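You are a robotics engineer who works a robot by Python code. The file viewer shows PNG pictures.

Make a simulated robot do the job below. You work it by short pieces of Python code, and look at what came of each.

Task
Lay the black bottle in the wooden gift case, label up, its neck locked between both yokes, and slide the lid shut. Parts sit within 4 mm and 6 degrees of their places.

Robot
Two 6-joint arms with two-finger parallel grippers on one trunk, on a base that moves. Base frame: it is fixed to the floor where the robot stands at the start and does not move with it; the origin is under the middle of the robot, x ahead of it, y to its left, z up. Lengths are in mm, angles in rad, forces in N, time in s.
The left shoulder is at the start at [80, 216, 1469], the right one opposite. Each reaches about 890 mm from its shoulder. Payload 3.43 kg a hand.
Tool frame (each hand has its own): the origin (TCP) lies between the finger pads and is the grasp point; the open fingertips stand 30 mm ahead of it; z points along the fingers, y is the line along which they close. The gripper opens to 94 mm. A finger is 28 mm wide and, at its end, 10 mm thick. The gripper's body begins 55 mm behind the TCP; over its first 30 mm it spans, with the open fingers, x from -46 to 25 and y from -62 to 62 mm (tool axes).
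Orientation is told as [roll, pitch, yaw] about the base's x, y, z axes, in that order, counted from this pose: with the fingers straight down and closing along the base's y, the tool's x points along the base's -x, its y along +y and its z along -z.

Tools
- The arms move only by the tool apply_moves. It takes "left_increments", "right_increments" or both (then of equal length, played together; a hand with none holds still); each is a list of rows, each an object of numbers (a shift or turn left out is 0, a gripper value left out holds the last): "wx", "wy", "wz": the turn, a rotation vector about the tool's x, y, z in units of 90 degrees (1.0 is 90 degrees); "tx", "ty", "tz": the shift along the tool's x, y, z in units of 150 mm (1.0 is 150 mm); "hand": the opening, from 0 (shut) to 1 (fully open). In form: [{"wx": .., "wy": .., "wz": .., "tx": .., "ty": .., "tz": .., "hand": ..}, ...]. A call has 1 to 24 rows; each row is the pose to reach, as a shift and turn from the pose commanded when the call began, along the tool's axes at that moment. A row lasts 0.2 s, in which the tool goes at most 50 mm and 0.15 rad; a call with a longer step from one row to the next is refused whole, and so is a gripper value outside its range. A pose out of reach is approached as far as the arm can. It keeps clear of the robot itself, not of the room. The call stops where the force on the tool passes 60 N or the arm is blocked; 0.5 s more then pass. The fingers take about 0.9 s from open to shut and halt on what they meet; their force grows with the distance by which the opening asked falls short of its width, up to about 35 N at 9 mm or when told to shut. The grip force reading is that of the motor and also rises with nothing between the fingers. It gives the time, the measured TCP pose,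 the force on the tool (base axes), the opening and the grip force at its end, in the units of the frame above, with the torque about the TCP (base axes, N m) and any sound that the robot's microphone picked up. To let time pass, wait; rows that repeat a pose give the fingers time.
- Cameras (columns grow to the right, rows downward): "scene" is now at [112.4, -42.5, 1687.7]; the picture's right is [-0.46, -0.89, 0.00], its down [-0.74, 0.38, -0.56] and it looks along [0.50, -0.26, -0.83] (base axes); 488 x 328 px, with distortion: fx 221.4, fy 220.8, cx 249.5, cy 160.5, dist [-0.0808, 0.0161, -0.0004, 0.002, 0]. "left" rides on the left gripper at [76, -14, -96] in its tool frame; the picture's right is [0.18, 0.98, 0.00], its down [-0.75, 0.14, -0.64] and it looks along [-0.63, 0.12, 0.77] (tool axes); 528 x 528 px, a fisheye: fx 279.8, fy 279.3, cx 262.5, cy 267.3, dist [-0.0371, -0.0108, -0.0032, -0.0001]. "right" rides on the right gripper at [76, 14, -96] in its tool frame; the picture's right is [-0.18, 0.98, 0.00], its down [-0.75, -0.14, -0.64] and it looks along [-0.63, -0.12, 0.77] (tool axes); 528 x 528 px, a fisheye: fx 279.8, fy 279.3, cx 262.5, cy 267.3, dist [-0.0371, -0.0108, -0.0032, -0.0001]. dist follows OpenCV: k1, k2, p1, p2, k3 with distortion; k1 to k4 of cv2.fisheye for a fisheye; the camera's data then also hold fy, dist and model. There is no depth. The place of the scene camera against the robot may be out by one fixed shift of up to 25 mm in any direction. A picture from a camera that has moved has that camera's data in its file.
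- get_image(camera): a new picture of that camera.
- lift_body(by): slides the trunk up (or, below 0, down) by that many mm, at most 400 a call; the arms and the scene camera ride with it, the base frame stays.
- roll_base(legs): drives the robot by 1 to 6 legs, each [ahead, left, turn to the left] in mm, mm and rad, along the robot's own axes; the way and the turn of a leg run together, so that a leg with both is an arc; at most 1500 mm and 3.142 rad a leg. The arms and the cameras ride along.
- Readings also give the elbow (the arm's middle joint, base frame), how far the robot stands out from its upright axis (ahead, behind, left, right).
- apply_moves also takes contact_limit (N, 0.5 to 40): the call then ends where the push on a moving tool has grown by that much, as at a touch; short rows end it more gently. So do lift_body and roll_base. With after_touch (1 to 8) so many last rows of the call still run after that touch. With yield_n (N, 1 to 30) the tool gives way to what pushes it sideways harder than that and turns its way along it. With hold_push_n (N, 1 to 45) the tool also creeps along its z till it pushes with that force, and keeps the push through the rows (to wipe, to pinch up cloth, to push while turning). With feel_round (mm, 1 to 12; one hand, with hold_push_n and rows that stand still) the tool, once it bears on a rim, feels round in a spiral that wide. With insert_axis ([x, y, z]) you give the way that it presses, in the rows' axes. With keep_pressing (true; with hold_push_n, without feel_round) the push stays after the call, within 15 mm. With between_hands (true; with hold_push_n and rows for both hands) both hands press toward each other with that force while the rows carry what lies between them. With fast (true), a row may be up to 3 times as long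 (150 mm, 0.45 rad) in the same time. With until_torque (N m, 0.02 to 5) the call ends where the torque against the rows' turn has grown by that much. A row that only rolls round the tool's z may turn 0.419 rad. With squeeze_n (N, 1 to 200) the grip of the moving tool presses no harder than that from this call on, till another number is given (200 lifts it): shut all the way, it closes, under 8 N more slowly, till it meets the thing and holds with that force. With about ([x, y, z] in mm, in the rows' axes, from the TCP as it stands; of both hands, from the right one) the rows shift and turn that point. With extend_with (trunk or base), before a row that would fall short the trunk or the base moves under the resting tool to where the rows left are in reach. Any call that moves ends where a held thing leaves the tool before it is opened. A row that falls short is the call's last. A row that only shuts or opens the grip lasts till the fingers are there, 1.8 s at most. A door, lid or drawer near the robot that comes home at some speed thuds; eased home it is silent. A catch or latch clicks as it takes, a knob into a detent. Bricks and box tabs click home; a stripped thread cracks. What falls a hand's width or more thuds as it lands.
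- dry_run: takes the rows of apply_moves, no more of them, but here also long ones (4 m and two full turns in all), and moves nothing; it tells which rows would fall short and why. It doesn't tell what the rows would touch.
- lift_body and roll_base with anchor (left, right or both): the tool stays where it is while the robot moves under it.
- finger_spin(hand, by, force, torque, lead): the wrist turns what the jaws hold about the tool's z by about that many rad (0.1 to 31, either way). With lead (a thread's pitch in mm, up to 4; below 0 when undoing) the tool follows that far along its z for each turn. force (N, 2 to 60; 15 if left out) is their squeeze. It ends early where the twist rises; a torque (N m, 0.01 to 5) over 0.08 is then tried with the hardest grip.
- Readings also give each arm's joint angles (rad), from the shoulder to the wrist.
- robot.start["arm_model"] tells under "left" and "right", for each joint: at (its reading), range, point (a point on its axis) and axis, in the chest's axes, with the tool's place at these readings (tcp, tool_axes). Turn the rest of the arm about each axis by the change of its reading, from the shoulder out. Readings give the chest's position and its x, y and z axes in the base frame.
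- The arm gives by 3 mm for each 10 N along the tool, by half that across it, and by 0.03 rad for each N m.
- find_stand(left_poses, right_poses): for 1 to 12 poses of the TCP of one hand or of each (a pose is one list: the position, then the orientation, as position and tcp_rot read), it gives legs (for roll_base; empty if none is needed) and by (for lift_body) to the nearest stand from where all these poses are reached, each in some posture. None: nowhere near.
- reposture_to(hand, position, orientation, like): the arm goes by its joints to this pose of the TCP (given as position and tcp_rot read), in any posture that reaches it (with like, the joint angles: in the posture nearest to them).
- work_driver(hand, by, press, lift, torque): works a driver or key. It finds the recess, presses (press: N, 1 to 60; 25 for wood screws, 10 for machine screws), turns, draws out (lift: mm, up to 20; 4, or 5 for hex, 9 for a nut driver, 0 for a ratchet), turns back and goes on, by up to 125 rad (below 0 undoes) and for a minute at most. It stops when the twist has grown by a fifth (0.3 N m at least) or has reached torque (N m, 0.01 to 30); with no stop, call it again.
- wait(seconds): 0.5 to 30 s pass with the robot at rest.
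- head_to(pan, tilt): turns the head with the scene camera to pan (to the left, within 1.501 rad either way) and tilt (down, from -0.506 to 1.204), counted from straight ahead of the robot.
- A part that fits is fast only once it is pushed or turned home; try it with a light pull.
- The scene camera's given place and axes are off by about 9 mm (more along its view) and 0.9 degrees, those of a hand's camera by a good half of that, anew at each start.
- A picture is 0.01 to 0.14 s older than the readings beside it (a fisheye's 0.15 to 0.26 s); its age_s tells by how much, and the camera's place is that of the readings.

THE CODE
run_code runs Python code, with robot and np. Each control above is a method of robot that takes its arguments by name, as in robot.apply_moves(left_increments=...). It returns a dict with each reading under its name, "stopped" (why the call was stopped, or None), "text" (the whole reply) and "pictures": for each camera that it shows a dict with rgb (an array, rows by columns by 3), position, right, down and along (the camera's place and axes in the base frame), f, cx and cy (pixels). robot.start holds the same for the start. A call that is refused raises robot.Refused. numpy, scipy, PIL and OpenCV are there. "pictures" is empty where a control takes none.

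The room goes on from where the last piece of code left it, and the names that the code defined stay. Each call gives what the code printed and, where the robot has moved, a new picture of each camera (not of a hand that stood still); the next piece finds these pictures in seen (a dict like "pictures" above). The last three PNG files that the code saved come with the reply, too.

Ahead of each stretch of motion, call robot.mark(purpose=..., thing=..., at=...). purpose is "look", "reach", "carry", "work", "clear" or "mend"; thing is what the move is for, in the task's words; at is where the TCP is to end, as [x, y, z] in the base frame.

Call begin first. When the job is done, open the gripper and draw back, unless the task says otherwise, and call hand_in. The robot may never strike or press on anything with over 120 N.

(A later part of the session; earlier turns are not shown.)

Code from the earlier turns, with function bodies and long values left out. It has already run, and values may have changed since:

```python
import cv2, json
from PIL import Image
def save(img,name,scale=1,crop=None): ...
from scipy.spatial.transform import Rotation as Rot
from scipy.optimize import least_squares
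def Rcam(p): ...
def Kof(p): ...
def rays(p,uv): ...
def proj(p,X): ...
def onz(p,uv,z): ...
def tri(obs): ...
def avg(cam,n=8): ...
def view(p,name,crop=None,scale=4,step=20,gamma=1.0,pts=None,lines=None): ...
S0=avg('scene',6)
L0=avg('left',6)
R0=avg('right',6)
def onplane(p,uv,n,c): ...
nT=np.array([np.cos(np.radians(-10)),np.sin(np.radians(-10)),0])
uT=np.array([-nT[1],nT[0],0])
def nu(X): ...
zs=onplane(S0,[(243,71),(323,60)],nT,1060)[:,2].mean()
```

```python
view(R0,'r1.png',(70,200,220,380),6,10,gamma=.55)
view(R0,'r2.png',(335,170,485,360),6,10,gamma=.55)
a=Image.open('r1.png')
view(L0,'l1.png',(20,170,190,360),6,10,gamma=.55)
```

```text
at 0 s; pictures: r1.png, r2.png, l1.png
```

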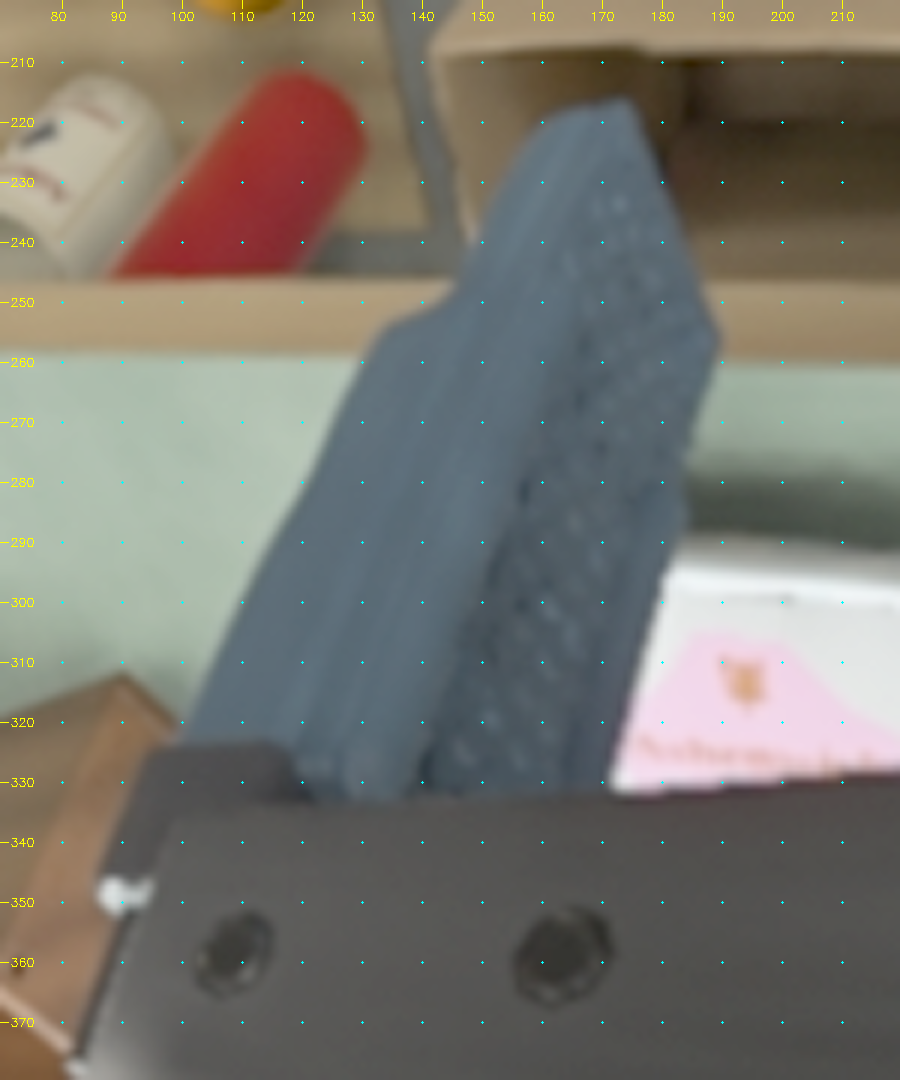

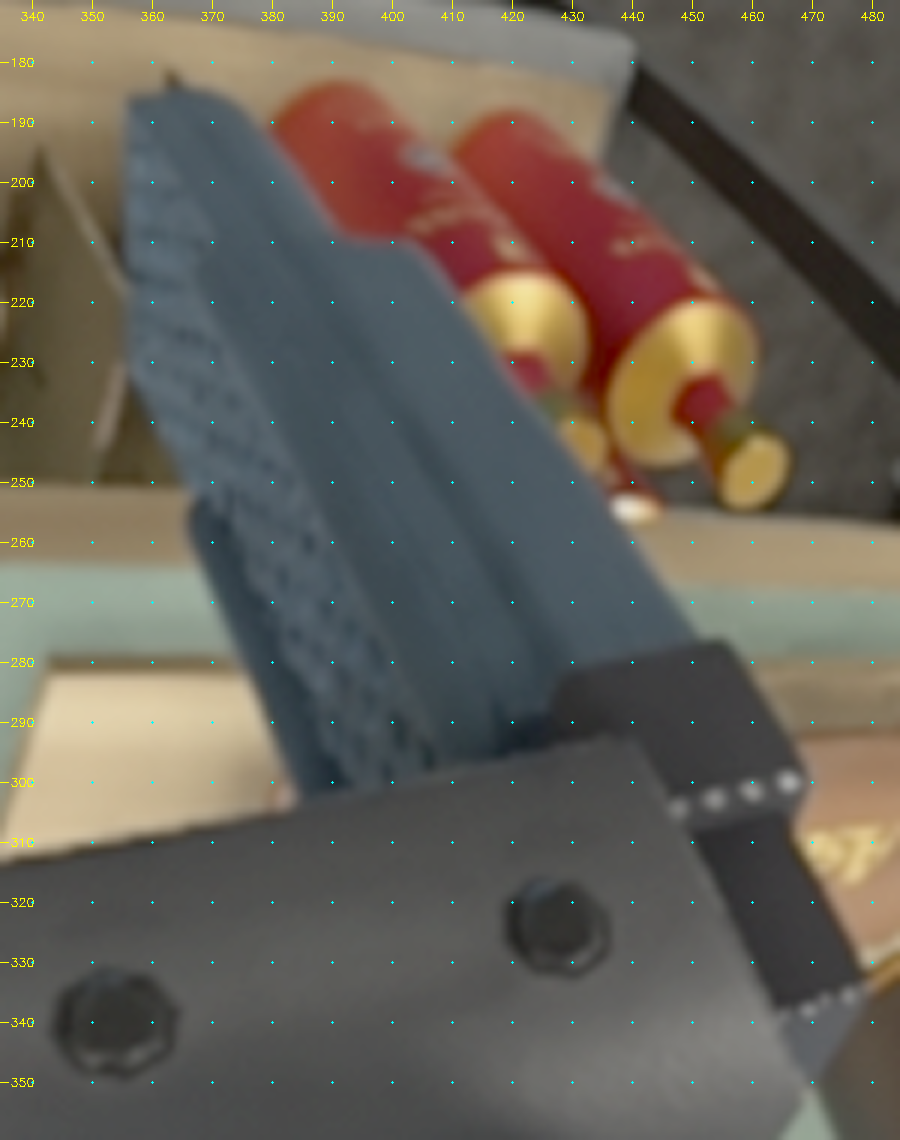

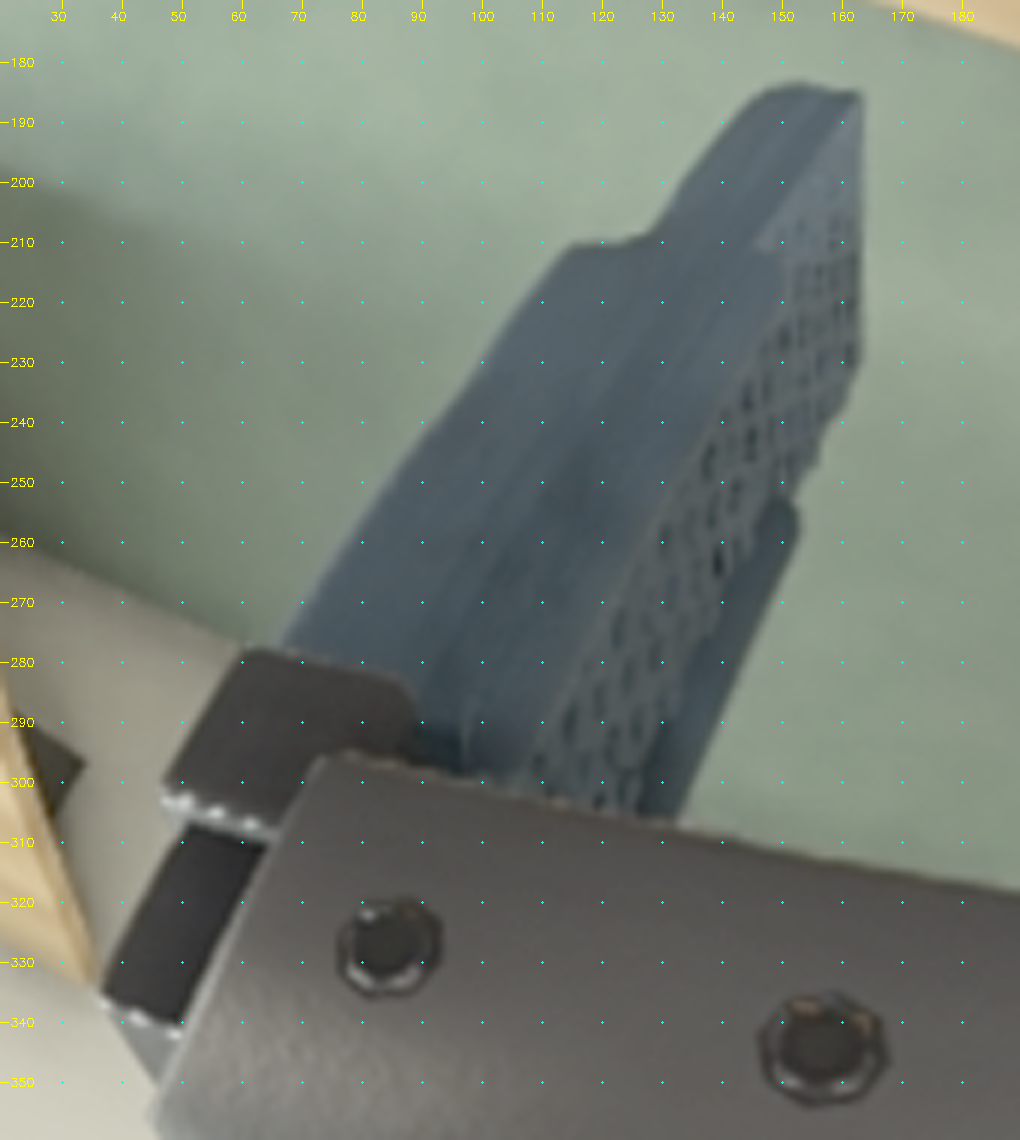

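```python
R0m=np.diag([-1.,1,-1])
def Rtool(rot): return Rot.from_euler('xyz',rot).as_matrix()@R0m
def rotof(R): return Rot.from_matrix(R@R0m.T).as_euler('xyz')
def pose(r,h): return np.array(r[h+'_position'],float),Rtool(r[h+'_tcp_rot'])
r=robot.get_image(camera='left'); print(r.keys()); print(r['text'])
st=robot.start
for h,Pp in (('left',L0),('right',R0)):
    t,R=pose(st,h); print(h,R.T@(Pp['position']-t)); print((R.T@Rcam(Pp)).T.round(4).tolist())
def toolcam(h):
    s=-1 if h=='left' else 1
    Pp=L0 if h=='left' else R0
    t,R=pose(st,h); M=R.T@Rcam(Pp)
    q=dict(Pp); q['position']=np.array([76,14*s,-96.]); q['right'],q['down'],q['along']=M.T; return q
TL,TR=toolcam('left'),toolcam('right')
print('R -y',onplane(TR,[(174.3,216),(189.5,256.5),(182.5,278)],[0,1,0],-47))
print('R +y',onplane(TR,[(355.7,185.5),(356,231),(367.5,252.5)],[0,1,0],47))
print('L -y',onplane(TL,[(163.2,184.8),(163.2,229.5),(152,252)],[0,1,0],-47))
print('L +y',onplane(TL,[(347,215.7),(332,256.3)],[0,1,0],47))
print(proj(TR,[[14,-47,30],[-14,-47,30],[14,47,30],[-14,47,30]]))
print(proj(TL,[[14,-47,30],[-14,-47,30],[14,47,30],[-14,47,30]]))
print('finger side',onplane(TL,[(163.2,184.8),(147,184.5),(127,209),(114,211),(66,277)],[1,0,0],14))
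```

```text
dict_keys(['stopped', 'text', 'taken', 'pictures'])
taken
left [ 78.99 -14.68 -95.2 ]
[[0.1861, 0.9825, 0.0007], [-0.7525, 0.143, -0.6428], [-0.6317, 0.1191, 0.766]]
right [ 77.8   14.5  -96.69]
[[-0.1821, 0.9833, 0.0002], [-0.7538, -0.1395, -0.6421], [-0.6313, -0.1171, 0.7666]]
R -y [[ 13.72 -47.    34.48]
 [-13.92 -47.    32.88]
 [-13.77 -47.    13.54]]
R +y [[22.21 47.   17.86]
 [-3.04 47.   18.01]
 [-1.69 47.   -1.71]]
L -y [[ 26.29 -47.     8.72]
 [  3.46 -47.     8.78]
 [  3.24 -47.    -8.26]]
L +y [[ 11.37  47.    38.91]
 [-17.02  47.    37.  ]]
[[172.   219.67]
 [188.57 259.59]
 [349.3  190.54]
 [350.1  235.69]]
[[175.46 189.94]
 [174.48 235.1 ]
 [352.65 219.76]
 [335.91 259.6 ]]
finger side [[ 14.   -55.15  34.6 ]
 [ 14.   -63.96  33.09]
 [ 14.   -63.8    6.  ]
 [ 14.   -69.33   3.16]
 [ 14.   -69.04 -40.71]]
at 0 s; pictures: none, as the robot has not moved
```

```python
from scipy.spatial.transform import Slerp
from scipy.interpolate import CubicSpline, PchipInterpolator
AM=st['arm_model']; last=dict(st)
def fk(h,q,chest=None):
    m=AM[h]; R=np.eye(3); t=np.zeros(3); pts=[]
    for i in range(7):
        a=np.array(m['axis'][i]); p=np.array(m['point'][i]); pts.append(R@p+t)
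        if not a.any(): continue
        Ri=Rot.from_rotvec(a/np.linalg.norm(a)*(q[i]-m['at'][i])).as_matrix()
        t=R@(p-Ri@p)+t; R=R@Ri
    tcp=R@np.array(m['tcp'])+t; Rt=R@np.array(m['tool_axes']).T
    cp,cR=chest if chest is not None else curchest()
    return cR@tcp+cp,cR@Rt,np.array(pts)@cR.T+cp
def curchest(): return np.array(last['chest position'],float),np.array(last['chest axes'],float).T
JI=[0,1,3,4,5,6]
def ik(h,p,R,q0=None,chest=None):
    q0=np.array(last[h+'_joint angles'] if q0 is None else q0,float)
    rg=np.array(AM[h]['range'])[JI]
    def f(x):
        q=np.zeros(7); q[JI]=x; t,Rt,_=fk(h,q,chest)
        return np.r_[t-p,200*Rot.from_matrix(Rt@R.T).as_rotvec(),0.05*(x-q0[JI])]
    s=least_squares(f,np.clip(q0[JI],rg[:,0]+1e-3,rg[:,1]-1e-3),bounds=(rg[:,0],rg[:,1]))
    q=np.zeros(7); q[JI]=s.x; return q,np.linalg.norm(s.fun[:6])
def Rdown(yaw): return Rot.from_euler('z',yaw,degrees=True).as_matrix()@R0m
def Rxz(x,z):
    z=np.array(z,float); z/=np.linalg.norm(z); x=np.array(x,float); x-=z*(x@z); x/=np.linalg.norm(x)
    return np.stack([x,np.cross(z,x),z],1)
def dirv(a): return np.array([np.cos(np.radians(a)),np.sin(np.radians(a)),0])
Z=np.array([0,0,1.])
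grip={'left':1.0,'right':1.0}; cmd={h:pose(st,h) for h in grip}
def path(h,wps,n=None,vmax=42,wmax=0.125,start=None,ease=True):
    """smooth path through waypoints (p,R,opening mm or None)"""
    p0,Rs=start if start is not None else cmd[h]
    P=[p0]+[np.array(w[0],float) for w in wps]; Rr=[Rs]+[w[1] for w in wps]; G=[grip[h]]
    for w in wps: G.append(G[-1] if len(w)<3 or w[2] is None else w[2]/94.)
    d=[max(np.linalg.norm(P[i+1]-P[i])/vmax,Rot.from_matrix(Rr[i].T@Rr[i+1]).magnitude()/wmax,1e-3) for i in range(len(wps))]
    s=np.r_[0,np.cumsum(d)]
    if n is None: n=int(np.ceil(s[-1]))+(2 if ease else 0)
    w=np.ones(n)
    if ease and n>=4: w[0]=w[-1]=.35; w[1]=w[-2]=.75
    ss=np.minimum(np.cumsum(w)/w.sum()*s[-1],s[-1])
    pp=PchipInterpolator(s,np.array(P))(ss); rr=Slerp(s,Rot.from_matrix(np.array(Rr)))(ss).as_matrix(); gg=np.interp(ss,s,G)
    return [(pp[i],rr[i],gg[i]) for i in range(n)]
def rows(h,pl):
    p0,Rs=cmd[h]; out=[]
    for p,R,g in pl:
        t=Rs.T@(p-p0)/150; w=Rot.from_matrix(Rs.T@R).as_rotvec()/(np.pi/2)
        out.append(dict(tx=float(t[0]),ty=float(t[1]),tz=float(t[2]),wx=float(w[0]),wy=float(w[1]),wz=float(w[2]),hand=float(np.clip(g,0,1))))
    return out
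def show(r,hs=('left','right')):
    print('t',r.get('t'),'stopped:',r['stopped'],'chest',r.get('chest position'))
    for h in hs:
        p,R=pose(r,h)
        print(h,p,np.degrees(r[h+'_tcp_rot']),'err',p-cmd[h][0],np.degrees(Rot.from_matrix(R@cmd[h][1].T).as_rotvec()),'F',r[h+'_force'],'T',r[h+'_torque'],'gap',r[h+'_finger_gap'],'gf',r[h+'_grip_force'],'q',r[h+'_joint angles'])
    for k in r:
        if k not in st: print(k,':',r[k])
def upd(r):
    last.update({k:v for k,v in r.items() if k!='pictures'})
def run(left=None,right=None,dry=False,**kw):
    a={}; pls={'left':left,'right':right}; hs=[h for h in pls if pls[h] is not None]
    for h in hs: a[h+'_increments']=rows(h,pls[h])
    if dry:
        r=robot.dry_run(**a); print(r['text']); return r
    r=robot.apply_moves(**a,**kw); upd(r)
    for h in hs:
        if r['stopped'] is None and not any(k in kw for k in('yield_n','hold_push_n')): cmd[h]=(np.array(pls[h][-1][0]),pls[h][-1][1])
        else: cmd[h]=pose(r,h)
        grip[h]=pls[h][-1][2]
    show(r,hs); return r
def snap(h,n=5):
    p=avg(h,n)
    if h!='scene':
        p['tool']=pose(last,h); t,R=p['tool']; print(h,'cam in tool',R.T@(p['position']-t))
    p['hand']=h; return p
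L0['tool']=pose(st,'left'); R0['tool']=pose(st,'right'); L0['hand']='left'; R0['hand']='right'; S0['hand']='scene'
nT=dirv(-12); uT=dirv(78)
def W(n,u,z): return nT*n+uT*u+Z*z
print(ik('right',np.array([632,-324,905.]),Rdown(-12)))
ax=np.array([.215,-.977,0])
for zc in (1468,1400,1330):
  for u0 in (-620,-660):
    ch=(W(185,u0,zc),Rot.from_euler('z',-12,degrees=True).as_matrix()); print('---',zc,u0)
    for nm,h,p,R,q0 in [('bottle','left',(688,-2,1100),Rxz(-Z,dirv(-12)),[1.2,.6,0,.6,1.5,-1.2,-1.5]),
        ('bottle up in box','left',(520,-775,1120),Rxz(-Z,ax),[0,.3,0,1.2,1.5,-1.2,-1.5]),
        ('bottle laid','left',(563,-965,905),Rxz(-ax,-Z),[-.6,.6,0,.6,0,-1.2,-.5]),
        ('yoke1','left',(640,-256,905),Rdown(-12),[.6,.6,0,.6,0,-1.2,-.5]),
        ('slot','right',(575,-936,905),Rdown(12.4),[0,.6,0,.6,0,-1.2,0]),
        ('ridge','left',(516,-293,905),Rdown(-12),[.6,.6,0,.6,0,-1.2,-.5]),
        ('lid start','right',(629,-1265,975),Rdown(12.4),[0,.6,0,.6,0,-1.2,0])]:
        q,e=ik(h,np.array(p,float),R,q0,ch); print(nm,q,round(e,1),'elbow',nu(fk(h,q,ch)[2][3])[0].round(0))
```

```text
(array([ 0.2 ,  0.69,  0.  ,  0.67,  0.  , -1.36,  0.01]), np.float64(9.29901941954469e-05))
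--- 1468 -620
bottle [ 1.21  0.91  0.    0.22  1.73 -1.24 -2.04] 3.3 elbow [ 373. -116. 1273.]
bottle up in box [-0.18 -0.08  0.    1.82  1.46 -0.97 -1.37] 0.0 elbow [ 271. -405. 1104.]
bottle laid [-0.72  0.94  0.    0.22  0.   -1.03 -0.43] 40.5 elbow [ 502. -611. 1285.]
yoke1 [ 0.61  0.44  0.    1.1  -0.   -1.54 -0.61] 0.0 elbow [ 419. -297. 1156.]
slot [-0.08  0.4   0.    1.16  0.   -1.56 -0.35] 0.0 elbow [ 441. -821. 1150.]
ridge [ 0.64  0.05  0.    1.64 -0.   -1.69 -0.64] 0.0 elbow [ 310. -371. 1108.]
lid start [ 0.42  1.05  0.    0.22  0.   -1.15 -0.84] 34.0 elbow [ 569. -970. 1320.]
--- 1468 -660
bottle [ 1.23  0.93  0.    0.22  1.7  -1.17 -2.01] 26.4 elbow [ 371. -149. 1283.]
bottle up in box [-0.06 -0.1   0.    1.83  1.48 -1.09 -1.38] 0.0 elbow [ 266. -444. 1104.]
bottle laid [-0.67  0.93  0.    0.22  0.   -1.07 -0.48] 23.6 elbow [ 511. -638. 1282.]
yoke1 [ 0.67  0.53  0.    0.96 -0.   -1.49 -0.67] 0.0 elbow [ 433. -311. 1174.]
slot [-0.16  0.42  0.    1.13  0.   -1.55 -0.27] 0.0 elbow [ 444. -847. 1153.]
ridge [ 0.72  0.12  0.    1.55 -0.   -1.68 -0.72] 0.0 elbow [ 326. -391. 1113.]
lid start [ 0.36  1.04  0.    0.22  0.   -1.18 -0.79] 23.7 elbow [ 575. -992. 1318.]
--- 1400 -620
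bottle [ 1.21  0.72  0.    0.81  1.59 -1.21 -1.62] 0.0 elbow [ 358. -155. 1152.]
bottle up in box [-0.18 -0.05  0.    2.01  1.32 -1.01 -1.12] 0.0 elbow [ 282. -407. 1036.]
bottle laid [-0.72  1.04  0.    0.22  0.   -1.2  -0.43] 16.8 elbow [ 515. -621. 1248.]
yoke1 [ 0.61  0.43  0.    1.33 -0.   -1.76 -0.61] 0.0 elbow [ 417. -299. 1086.]
slot [-0.08  0.4   0.    1.38  0.   -1.78 -0.35] 0.0 elbow [ 440. -821. 1081.]
ridge [ 0.64  0.07  0.    1.83 -0.   -1.9  -0.64] 0.0 elbow [ 316. -366. 1041.]
lid start [ 0.42  1.15  0.    0.22  0.   -1.31 -0.84] 15.8 elbow [ 581. -975. 1285.]
--- 1400 -660
bottle [ 1.24  1.02  0.    0.22  1.68 -1.24 -1.92] 3.2 elbow [ 373. -135. 1241.]
bottle up in box [-0.06 -0.07  0.    2.02  1.38 -1.12 -1.15] 0.0 elbow [ 277. -445. 1036.]
bottle laid [-0.67  1.    0.    0.29  0.   -1.28 -0.48] 0.0 elbow [ 520. -645. 1235.]
yoke1 [ 0.67  0.51  0.    1.21 -0.   -1.71 -0.67] 0.0 elbow [ 428. -315. 1101.]
slot [-0.16  0.42  0.    1.35  0.   -1.77 -0.27] 0.0 elbow [ 442. -847. 1084.]
ridge [ 0.72  0.14  0.    1.75 -0.   -1.89 -0.72] 0.0 elbow [ 330. -386. 1047.]
lid start [ 0.36  1.14  0.    0.22  0.   -1.34 -0.79] 5.5 elbow [ 588. -997. 1284.]
--- 1330 -620
bottle [ 1.21  0.7   0.    1.05  1.5  -1.22 -1.37] 0.0 elbow [ 357. -158. 1078.]
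bottle up in box [-0.18  0.02  0.    2.16  1.19 -1.08 -0.87] 0.0 elbow [ 308. -412.  969.]
bottle laid [-0.72  1.05  0.    0.4   0.   -1.46 -0.43] 0.0 elbow [ 516. -623. 1183.]
yoke1 [ 0.61  0.47  0.    1.49 -0.   -1.96 -0.61] 0.0 elbow [ 426. -293. 1023.]
slot [-0.08  0.44  0.    1.54  0.   -1.98 -0.35] 0.0 elbow [ 452. -821. 1018.]
ridge [ 0.64  0.08  0.    2.01 -0.   -2.01 -0.64] 20.4 elbow [ 318. -364.  972.]
lid start [ 0.42  1.25  0.    0.22  0.   -1.46 -0.84] 2.4 elbow [ 590. -979. 1250.]
--- 1330 -660
bottle [ 1.24  0.87  0.    0.74  1.56 -1.24 -1.53] 0.0 elbow [ 364. -160. 1125.]
bottle up in box [-0.06  0.01  0.    2.17  1.28 -1.18 -0.9 ] 0.0 elbow [ 304. -447.  968.]
bottle laid [-0.67  0.86  0.    0.78  0.   -1.65 -0.48] 0.0 elbow [ 500. -629. 1123.]
yoke1 [ 0.67  0.53  0.    1.38 -0.   -1.92 -0.67] 0.0 elbow [ 435. -310. 1037.]
slot [-0.16  0.45  0.    1.52  0.   -1.97 -0.27] 0.0 elbow [ 454. -845. 1021.]
ridge [ 0.72  0.16  0.    1.92 -0.   -2.01 -0.72] 17.2 elbow [ 335. -383.  978.]
lid start [ 0.36  1.07  0.    0.58  0.   -1.66 -0.79] 0.0 elbow [ 579. -994. 1190.]
at 0 s; pictures: none, as the robot has not moved
```

```python
robot.mark(purpose='reach',thing='lower yoke',at=[630,-323,910])
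r=run(right=path('right',[((530,-345,1005),Rdown(-8.5),60)]))
R1=snap('right')
view(R1,'r1.png',None,2,40)
```

```text
t 2.4 stopped: None chest [1.2, 0.5, 1468.4]
right [ 531.1 -343.3 1004.2] [-0.23  0.   -8.48] err [ 1.1  1.7 -0.8] [-0.23  0.03  0.02] F [-0.2, -0.1, 0.0] T [0.04, 0.0, 0.01] gap 58.9 gf 0.0 q [0.278, 0.342, 0.0, 1.562, -0.002, -1.906, -0.129]
right joints allow a turn about the tool's z of : [3.142, -2.793]
right cam in tool [ 76.84  12.53 -95.25]
at 2 s; pictures: scene, right, r1.png
```

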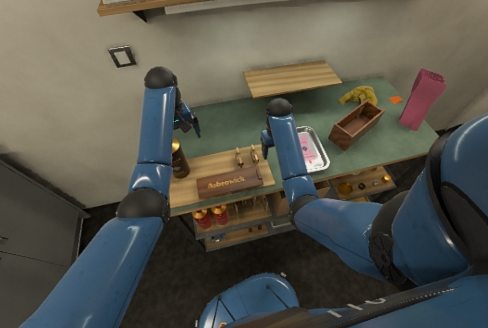

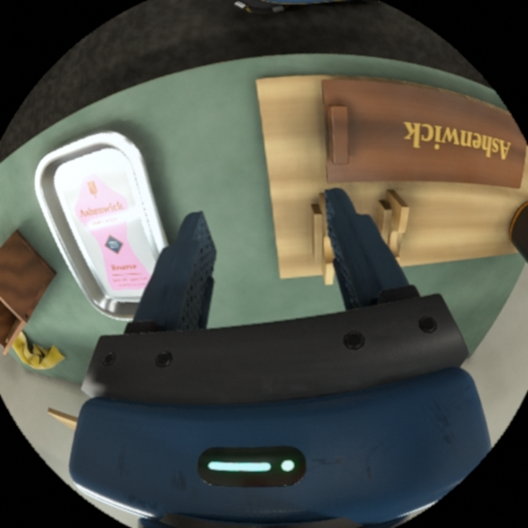

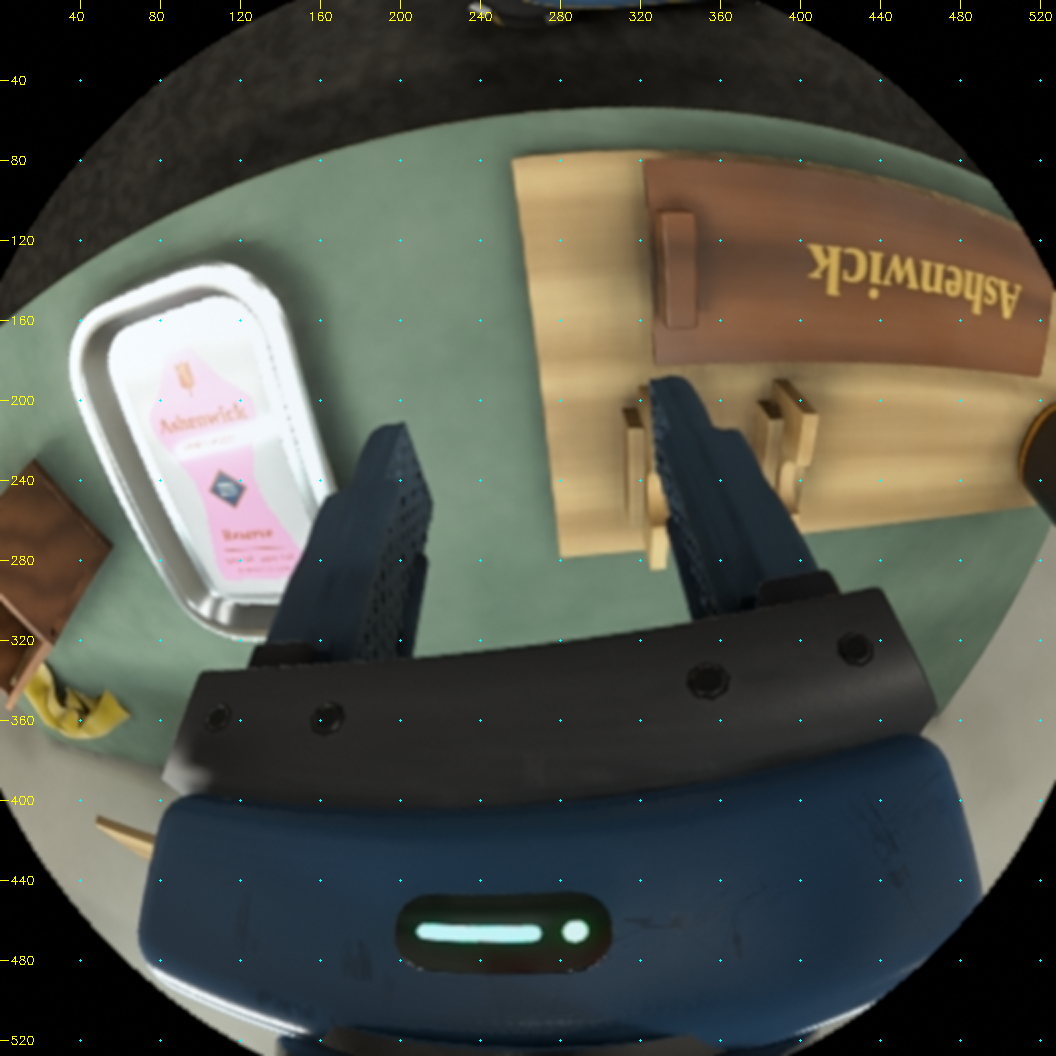

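```python
view(R1,'r1.png',(245,65,425,295),5,10)
view(R1,'r2.png',(395,85,528,280),6,10)
view(L0,'l1.png',(130,10,400,130),4,10)
```

```text
at 2 s; pictures: r1.png, r2.png, l1.png
```

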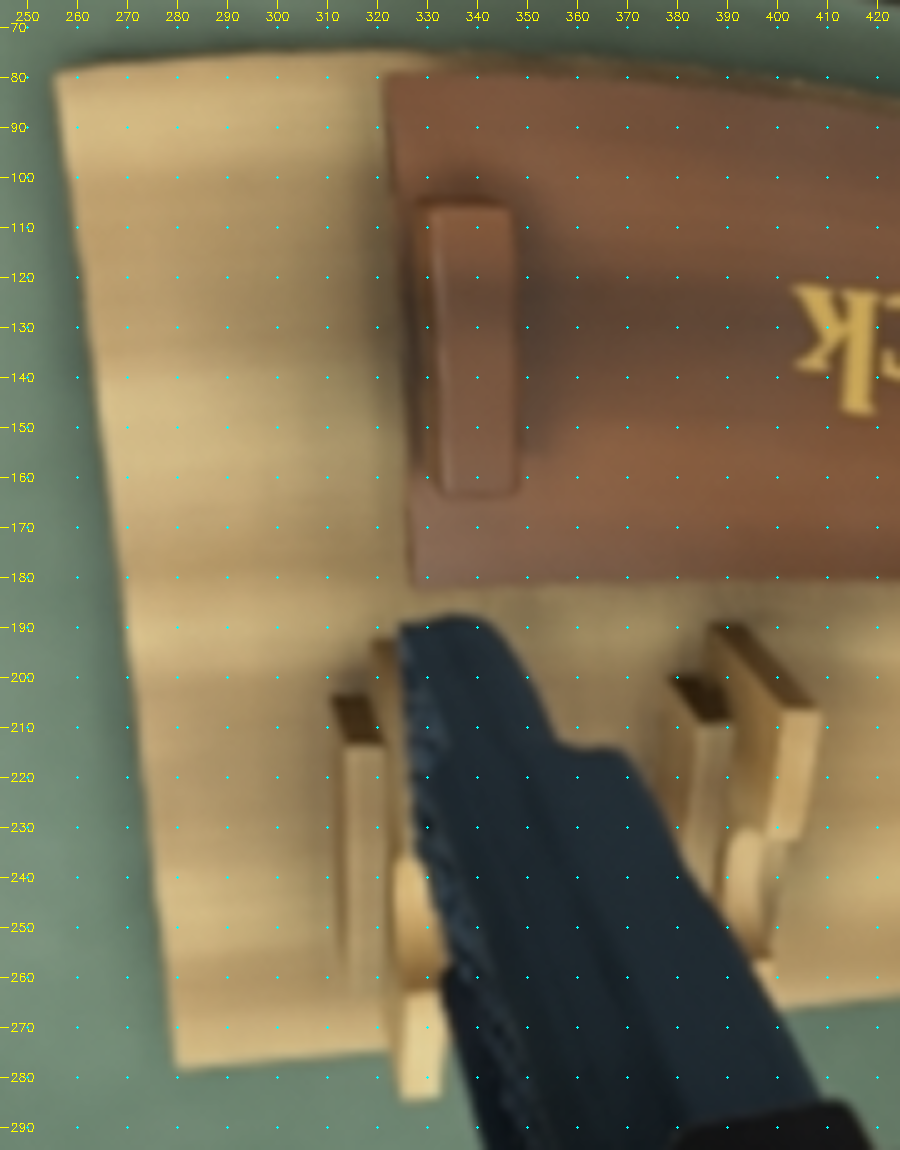

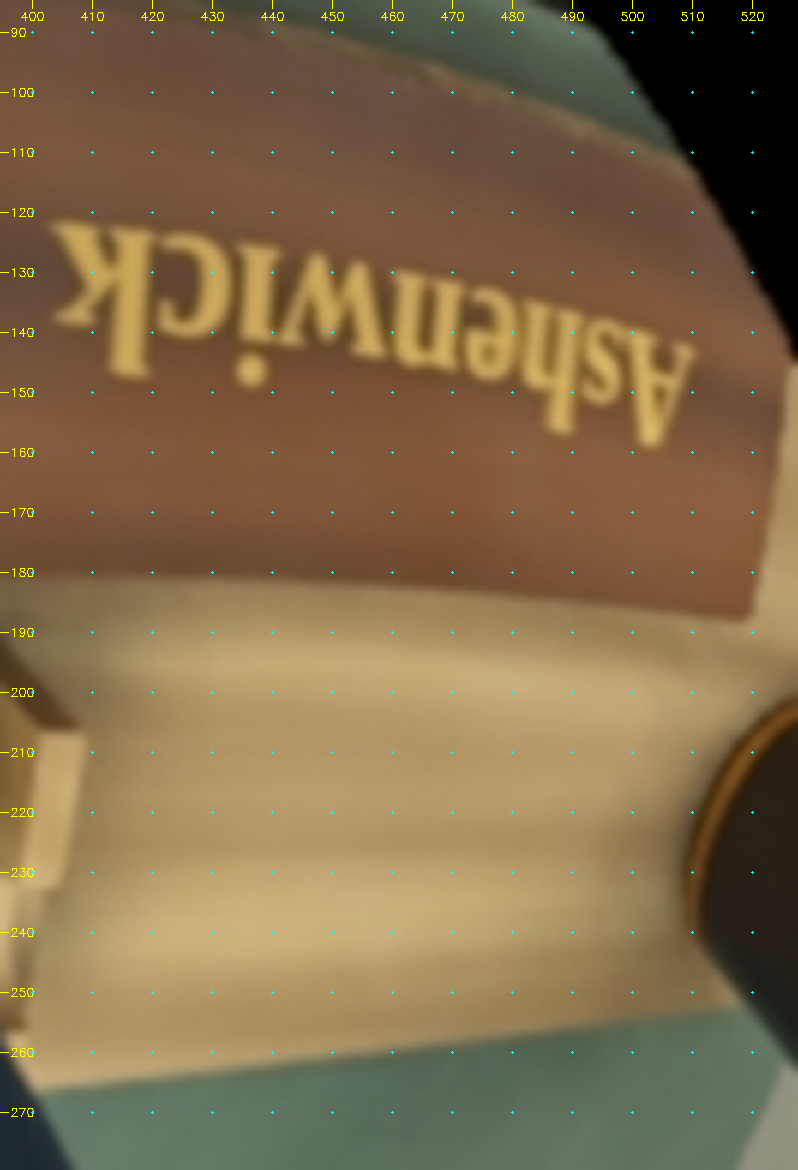

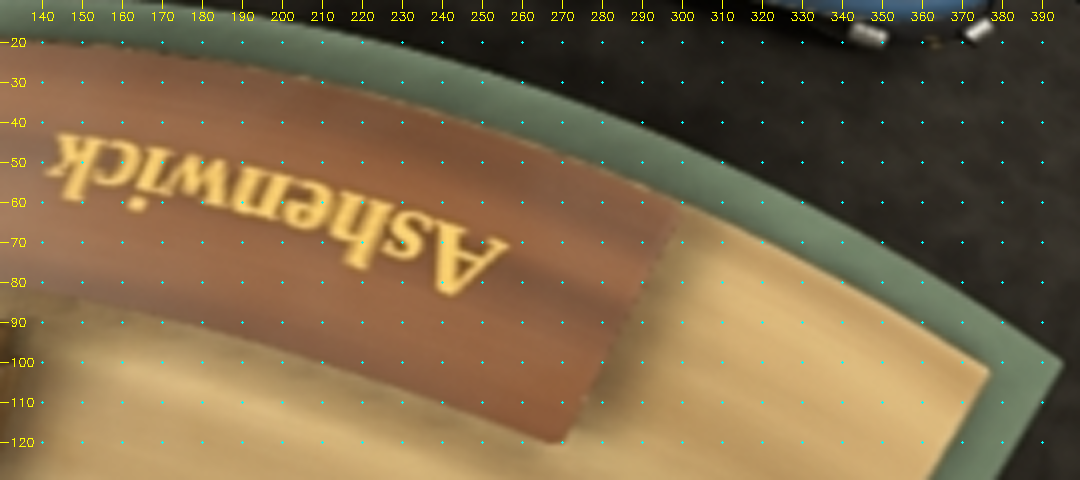

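```python
def multi(items,name,half=12,scale=10,cols=5,gamma=.8):
    tiles=[]
    for p,uv,lab in items:
        u,v=uv; M=np.array([[scale,0,(half-u)*scale],[0,scale,(half-v)*scale]],float)
        im=cv2.warpAffine(p['rgb'],M,(2*half*scale,2*half*scale),flags=cv2.INTER_CUBIC).astype(float)
        lo,hi=np.percentile(im,1),np.percentile(im,99.5); im=(255*np.clip((im-lo)/(hi-lo+1e-6),0,1)**gamma).astype(np.uint8)
        c=half*scale
        for a,b in (((c-14,c),(c-4,c)),((c+4,c),(c+14,c)),((c,c-14),(c,c-4)),((c,c+4),(c,c+14))): cv2.line(im,a,b,(255,0,255),1)
        cv2.putText(im,f'{lab} {u:.1f},{v:.1f}',(3,13),0,.42,(0,255,0),1); cv2.rectangle(im,(0,0),(2*c-1,2*c-1),(0,0,0),1); tiles.append(im)
    while len(tiles)%cols: tiles.append(tiles[0]*0)
    Image.fromarray(np.vstack([np.hstack(tiles[i:i+cols]) for i in range(0,len(tiles),cols)])).save(name)
V={'L0':L0,'R0':R0,'R1':R1,'S0':S0}
G={'R0':{'s1':(108.5,358.5),'s2':(163.5,359),'s3':(354,340.3),'s4':(427.4,324.2),'a-':(174.3,216),'b-':(189.5,256.5),'a+':(355.7,185.5),'b+':(356,231)},
   'L0':{'s1':(84.6,327.5),'s2':(157,344.5),'s3':(354,365.7),'s4':(412.3,365),'a-':(163.2,184.8),'b-':(163.2,229.5),'a+':(347,215.7),'b+':(332,256.3)},
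   'R1':{'a-':(202,211),'b-':(216,253),'a+':(324.7,190),'b+':(326.5,235)}}
multi([(V[k],uv,k+n) for k in G for n,uv in G[k].items()],'m.png')
view(R1,'r1.png',(0,170,160,380),5,10)
```

```text
at 2 s; pictures: m.png, r1.png
```

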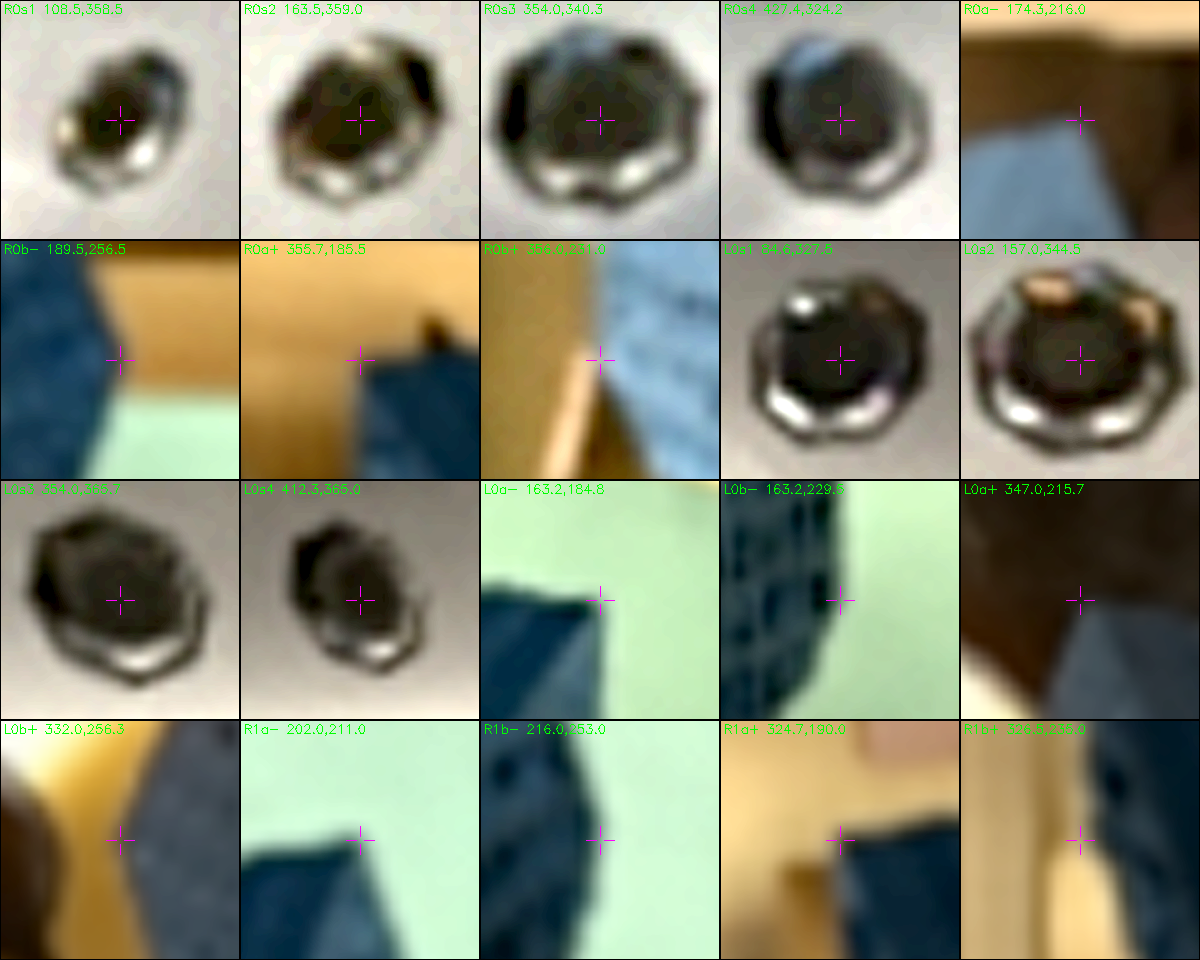

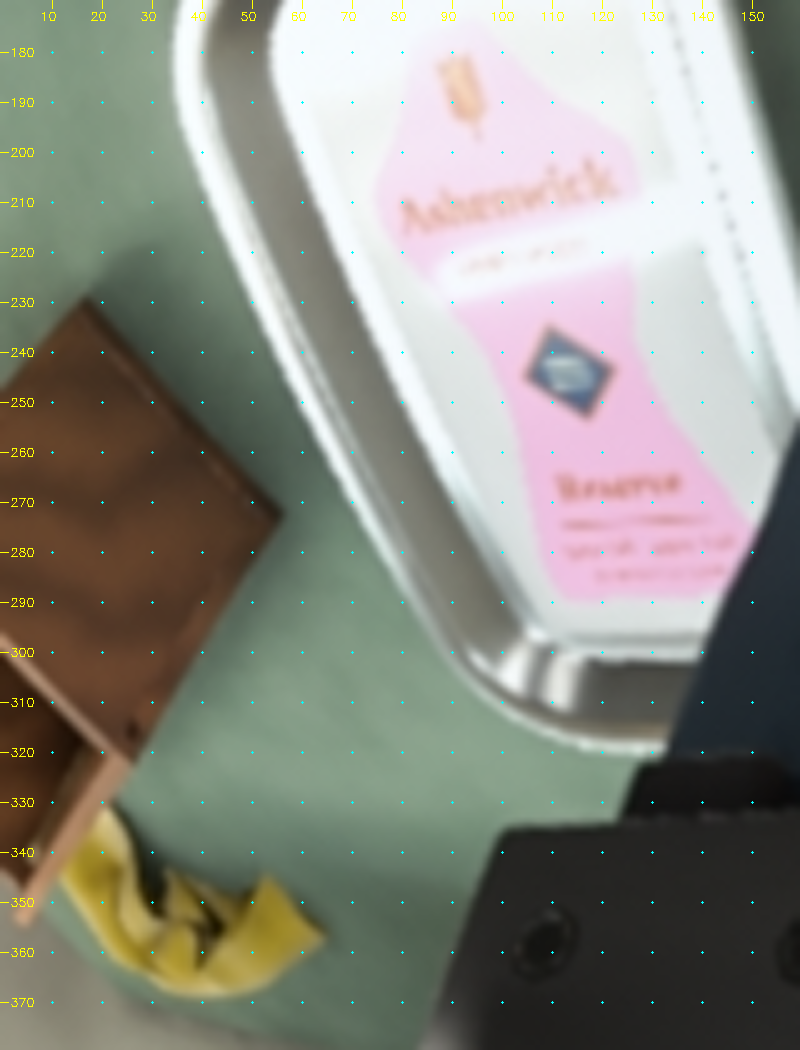

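```python
from scipy.sparse import lil_matrix
def nominal(h):
    s=-1 if h=='left' else 1
    a=np.arctan2(14,76)*s; c,sn=np.cos(a),np.sin(a); t=np.radians(40)
    along=np.array([-c*np.sin(t),-sn*np.sin(t),np.cos(t)]); right=np.array([-sn,c,0]); down=np.cross(along,right)
    return np.array([76,14.*s,-96]),np.stack([right,down,along],1)
print(nominal('left')[1].T.round(4).tolist())
def toolest(p):
    h=p['hand']; m,M=nominal(h); Rc=Rcam(p)@M.T; t,R=p['tool']
    Rm=Rot.from_matrix(np.array([Rc,R])).mean().as_matrix()
    return (t+p['position']-Rm@m)/2,Rm
L0['gap']=93.9;R0['gap']=93.9;R1['gap']=58.9
G['R1']['a+']=(324.2,189.3)
O={'L0':{'bFR':(60.5,141.5),'lFL':(270.3,120.7),'lNL':(299.8,60.3),'lFR':(91.7,75.5),'lNR':(112.7,19.7),'idot':(163.8,60.6),'Atop':(241.8,82.5),'y1NR':(116.6,92.3),'y1NL':(121.5,93),'y2FR':(67.8,140.7),'y2FL':(71.5,141.2),'y1nR':(111.5,112),'y1nL':(116.3,112.7),'y2fR':(70,123),'y2fL':(73.8,123.3),'diam':(309,173),'crest':(325,206),'bNL':(377,102),'tNL':(395.4,100.3),'rNL':(111,32.3),'rFL':(99,63),'rFR':(92.7,62.7),'rNR':(104.3,32)},
 'R0':{'bNR':(342.7,281.7),'lNL':(506.3,291.3),'diam':(505,357),'crest':(517,388),'B':(69,363),'C':(18,368),'D':(47.5,394),'Cb':(33,333.5),'Bb':(90,311.5),'tcrest':(193.7,313.3),'note':(6.5,346)},
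 'R1':{'bFR':(279.7,278.4),'bNR':(255.5,79),'lFL':(520,188.3),'lFR':(327,182.6),'lNR':(321.3,79.2),'idot':(436.5,146.4),'Atop':(503,158.3),'y1NR':(401.3,206.7),'y1NL':(409,206.7),'y2FR':(324.8,284.7),'y2FL':(332.8,284.2),'y1nR':(397.7,232.7),'y1nL':(404.7,232.3),'y2fR':(325.5,263.2),'y2fL':(333.3,262.8),'Bb':(16.8,228.7),'Ab':(56.3,273),'A':(26.8,322),'D':(4.5,355),'tcrest':(92,187.5),'tdiam':(113.6,244),'rNL':(346.8,106),'rFL':(348.2,163.5),'rFR':(332.6,163.7),'rNR':(330.6,106)},
 'S0':{'bFR':(260.7,143.7),'bNR':(275,183.5),'lFL':(195.8,178.7),'lNL':(198.7,198.3),'lFR':(257,164.7),'lNR':(263,184.3),'A':(334,123.5),'B':(352,137),'C':(385,109.3),'D':(367.5,98),'Ab':(327.7,137.7),'Cb':(374.5,124.5),'tdiam':(304.2,148),'note':(402,99.5)}}
CAL={}
def mkcam(p,c,dv=np.zeros(6),base=None):
    q=dict(p)
    if p['hand']=='scene':
        Rc=Rcam(p); pos=p['position']+Rc@c[:3]+dv[:3]; Rc=Rot.from_rotvec(dv[3:]).as_matrix()@Rc@Rot.from_rotvec(c[3:]).as_matrix()
    else:
        if 'test' not in p: p['test']=toolest(p)
        t,R=p['test']; t=t+dv[:3]; R=Rot.from_rotvec(dv[3:]).as_matrix()@R
        m,M=nominal(p['hand']); pos=t+R@(m+c[:3]); Rc=R@M@Rot.from_rotvec(c[3:]).as_matrix(); q['toolc']=(t,R)
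    q['position']=pos; q['right'],q['down'],q['along']=Rc.T; return q
def tcam(p,c=None):
    c=CAL[p['hand']] if c is None else c
    q=dict(p); m,M=nominal(p['hand']); q['position']=m+c[:3]; q['right'],q['down'],q['along']=(M@Rot.from_rotvec(c[3:]).as_matrix()).T; return q
def BA(extra=None,verbose=True):
    vs=list(O); names=sorted({n for v in vs for n in O[v] if sum(n in O[w] for w in vs)>=2})
    X0=[tri([(V[v],O[v][n]) for v in vs if n in O[v]])[0] for n in names]
    hs=['left','right','scene']; g0=np.array([14,0,30, 25,25,-63,25,48,-63.])
    x0=np.r_[np.zeros(18),g0,np.zeros(6*len(vs)),np.ravel(X0)]
    def un(x): return {h:x[6*i:6*i+6] for i,h in enumerate(hs)},x[18:27],x[27:27+6*len(vs)].reshape(-1,6),x[27+6*len(vs):].reshape(-1,3)
    def f(x,rep=False):
        C,g,dv,X=un(x); res=[]; out={}
        for h in hs: res.append(C[h]/(np.r_[[10]*3,[.012]*3] if h=='scene' else np.r_[[3.5]*3,[.006]*3]))
        res.append((g-g0)/np.array([.7,.5,1, 2,20,5,2,20,5])); res.append([(g[3]-g[6])/.2,(g[5]-g[8])/.2])
        res.append((dv/np.r_[[.6]*3,[.0012]*3]).ravel())
        for i,v in enumerate(vs):
            q=mkcam(V[v],C[V[v]['hand']],dv[i]); ns=[n for n in O[v] if n in names]; out[v]=q
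            e=proj(q,X[[names.index(n) for n in ns]])-np.array([O[v][n] for n in ns]); res.append(e.ravel()/.4)
            if rep and verbose: print(v,'rms',np.sqrt((e**2).mean()).round(2),'dv',dv[i][:3],{n:ee.round(1).tolist() for n,ee in zip(ns,e) if abs(ee).max()>.8})
        for v in G:
            q=tcam(V[v],C[V[v]['hand']]); y=V[v]['gap']/2+g[1]
            M={'a-':(g[0],-y,g[2]),'b-':(-g[0],-y,g[2]),'a+':(g[0],y,g[2]),'b+':(-g[0],y,g[2]),'s1':(g[6],-g[7],g[8]),'s2':(g[3],-g[4],g[5]),'s3':(g[3],g[4],g[5]),'s4':(g[6],g[7],g[8])}
            e=proj(q,[M[n] for n in G[v]])-np.array(list(G[v].values())); res.append(e.ravel()/.5)
            if rep and verbose: print('grip',v,np.sqrt((e**2).mean()).round(2))
        return out if rep else np.concatenate(res)
    s=least_squares(f,x0,loss='soft_l1',f_scale=2,x_scale='jac',max_nfev=40)
    C,g,dv,X=un(s.x); CAL.update(C); cams=f(s.x,True)
    sd=np.sqrt(np.diag(np.linalg.inv(s.jac.T@s.jac)))
    for i,h in enumerate(hs): print(h,C[h][:3],np.degrees(C[h][3:]),'sd',sd[6*i:6*i+3],np.degrees(sd[6*i+3:6*i+6]))
    print('g',g)
    return cams,dict(zip(names,X))
CV,PT=BA()
for n in PT: print(n,PT[n],nu(PT[n])[0])
```

```text
[[0.1812, 0.9835, 0.0], [-0.7534, 0.1388, -0.6428], [-0.6322, 0.1164, 0.766]]
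L0 rms 0.17 dv [-0.46  0.42 -0.18] {}
R0 rms 0.23 dv [ 0.23 -0.35  0.22] {}
R1 rms 0.1 dv [ 0.19 -0.09 -0.03] {}
S0 rms 0.28 dv [ 0.02  0.04 -0.01] {'lNR': [0.4, -0.9]}
grip R0 0.38
grip L0 0.44
grip R1 0.8
left [-0.62  4.86 -0.64] [-0.24  0.2  -0.53] sd [0.82 0.27 1.42] [0.18 0.11 0.08]
right [-0.48 -2.43 -3.09] [ 0.21 -0.06  0.44] sd [0.82 0.33 1.44] [0.18 0.11 0.08]
scene [-13.42   1.3    2.35] [-0.19  0.08 -0.14] sd [5.45 6.51 3.79] [0.39 0.32 0.19]
g [ 14.15   2.39  30.53  25.2   21.91 -66.39  25.21  39.94 -66.37]
A [ 561.93 -693.98  950.87] [ 693.94 -561.98  950.87]
Ab [ 562.16 -695.23  848.54] [ 694.42 -563.16  848.54]
Atop [573.04 -80.78 880.98] [577.31  40.13 880.98]
B [ 462.18 -709.68  953.16] [ 599.63 -598.08  953.16]
Bb [ 461.99 -712.37  850.77] [ 600.   -600.75  850.77]
C [ 524.61 -990.18  949.29] [ 719.02 -859.47  949.29]
Cb [ 518.95 -977.62  849.94] [ 710.87 -848.36  849.94]
D [ 621.73 -967.5   953.89] [ 809.3  -817.1   953.89]
bFR [ 671.13 -374.68  860.29] [ 734.36 -226.96  860.29]
bNR [ 457.37 -326.68  859.33] [ 515.3  -224.45  859.33]
crest [ 656.14   16.18 1027.17] [ 638.44  152.25 1027.17]
diam [655.95  13.4  948.86] [638.83 149.48 948.86]
idot [ 549.01 -184.55  881.71] [575.39 -66.38 881.71]
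lFL [618.19 -36.79 880.68] [612.33  92.54 880.68]
lFR [ 561.9  -297.98  879.18] [ 611.58 -174.64  879.18]
lNL [528.76 -18.83 881.41] [521.12  91.52 881.41]
lNR [ 471.63 -278.14  880.  ] [ 519.16 -174.01  880.  ]
note [  596.36 -1291.47   843.62] [  851.84 -1139.26   843.62]
rFL [ 543.56 -278.36  893.13] [ 589.56 -159.26  893.13]
rFR [ 541.02 -290.83  891.6 ] [ 589.66 -171.99  891.6 ]
rNL [ 496.22 -267.86  893.03] [ 541.07 -158.84  893.03]
rNR [ 493.48 -280.07  892.58] [ 540.92 -171.35  892.58]
tcrest [ 484.04 -527.27  853.94] [ 583.08 -415.11  853.94]
tdiam [ 561.56 -553.07  847.31] [ 664.28 -424.23  847.31]
y1NL [ 592.81 -230.85  902.  ] [ 627.85 -102.56  902.  ]
y1NR [ 591.2  -238.64  901.57] [ 627.9  -110.5   901.57]
y1nL [ 620.12 -236.64  901.65] [ 655.77 -102.54  901.65]
y1nR [ 618.59 -244.19  901.58] [ 655.85 -110.25  901.58]
y2FL [ 659.97 -316.71  902.05] [ 711.4  -172.57  902.05]
y2FR [ 658.88 -324.83  901.07] [ 712.01 -180.75  901.07]
y2fL [ 632.14 -311.4   902.28] [ 683.06 -173.16  902.28]
y2fR [ 630.72 -318.84  901.88] [ 683.23 -180.74  901.88]
at 2 s; pictures: none, as the robot has not moved
```

```python
r=run(right=path('right',[(W(660,-180,985),Rdown(-11.5),40),(W(687,-176.8,955),Rdown(-12),32)]))
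R2=snap('right'); R2['gap']=last['right_finger_gap']; V['R2']=R2
q=mkcam(R2,CAL['right'])
view(q,'r1.png',(180,60,420,300),4,10,pts=np.array(list(PT.values())))
```

```text
t 4.3 stopped: None chest [1.2, 0.6, 1468.4]
right [ 636.  -316.5  955.3] [ -0.11   0.17 -11.86] err [ 0.77 -0.73  0.3 ] [-0.08  0.19  0.14] F [-0.6, -0.4, 0.3] T [-0.03, 0.03, -0.02] gap 31.1 gf 0.0 q [0.176, 0.651, 0.0, 0.901, -0.003, -1.553, 0.031]
right joints allow a turn about the tool's z of : [2.967, -2.967]
right cam in tool [ 76.38  15.71 -95.7 ]
at 4 s; pictures: scene, right, r1.png
```

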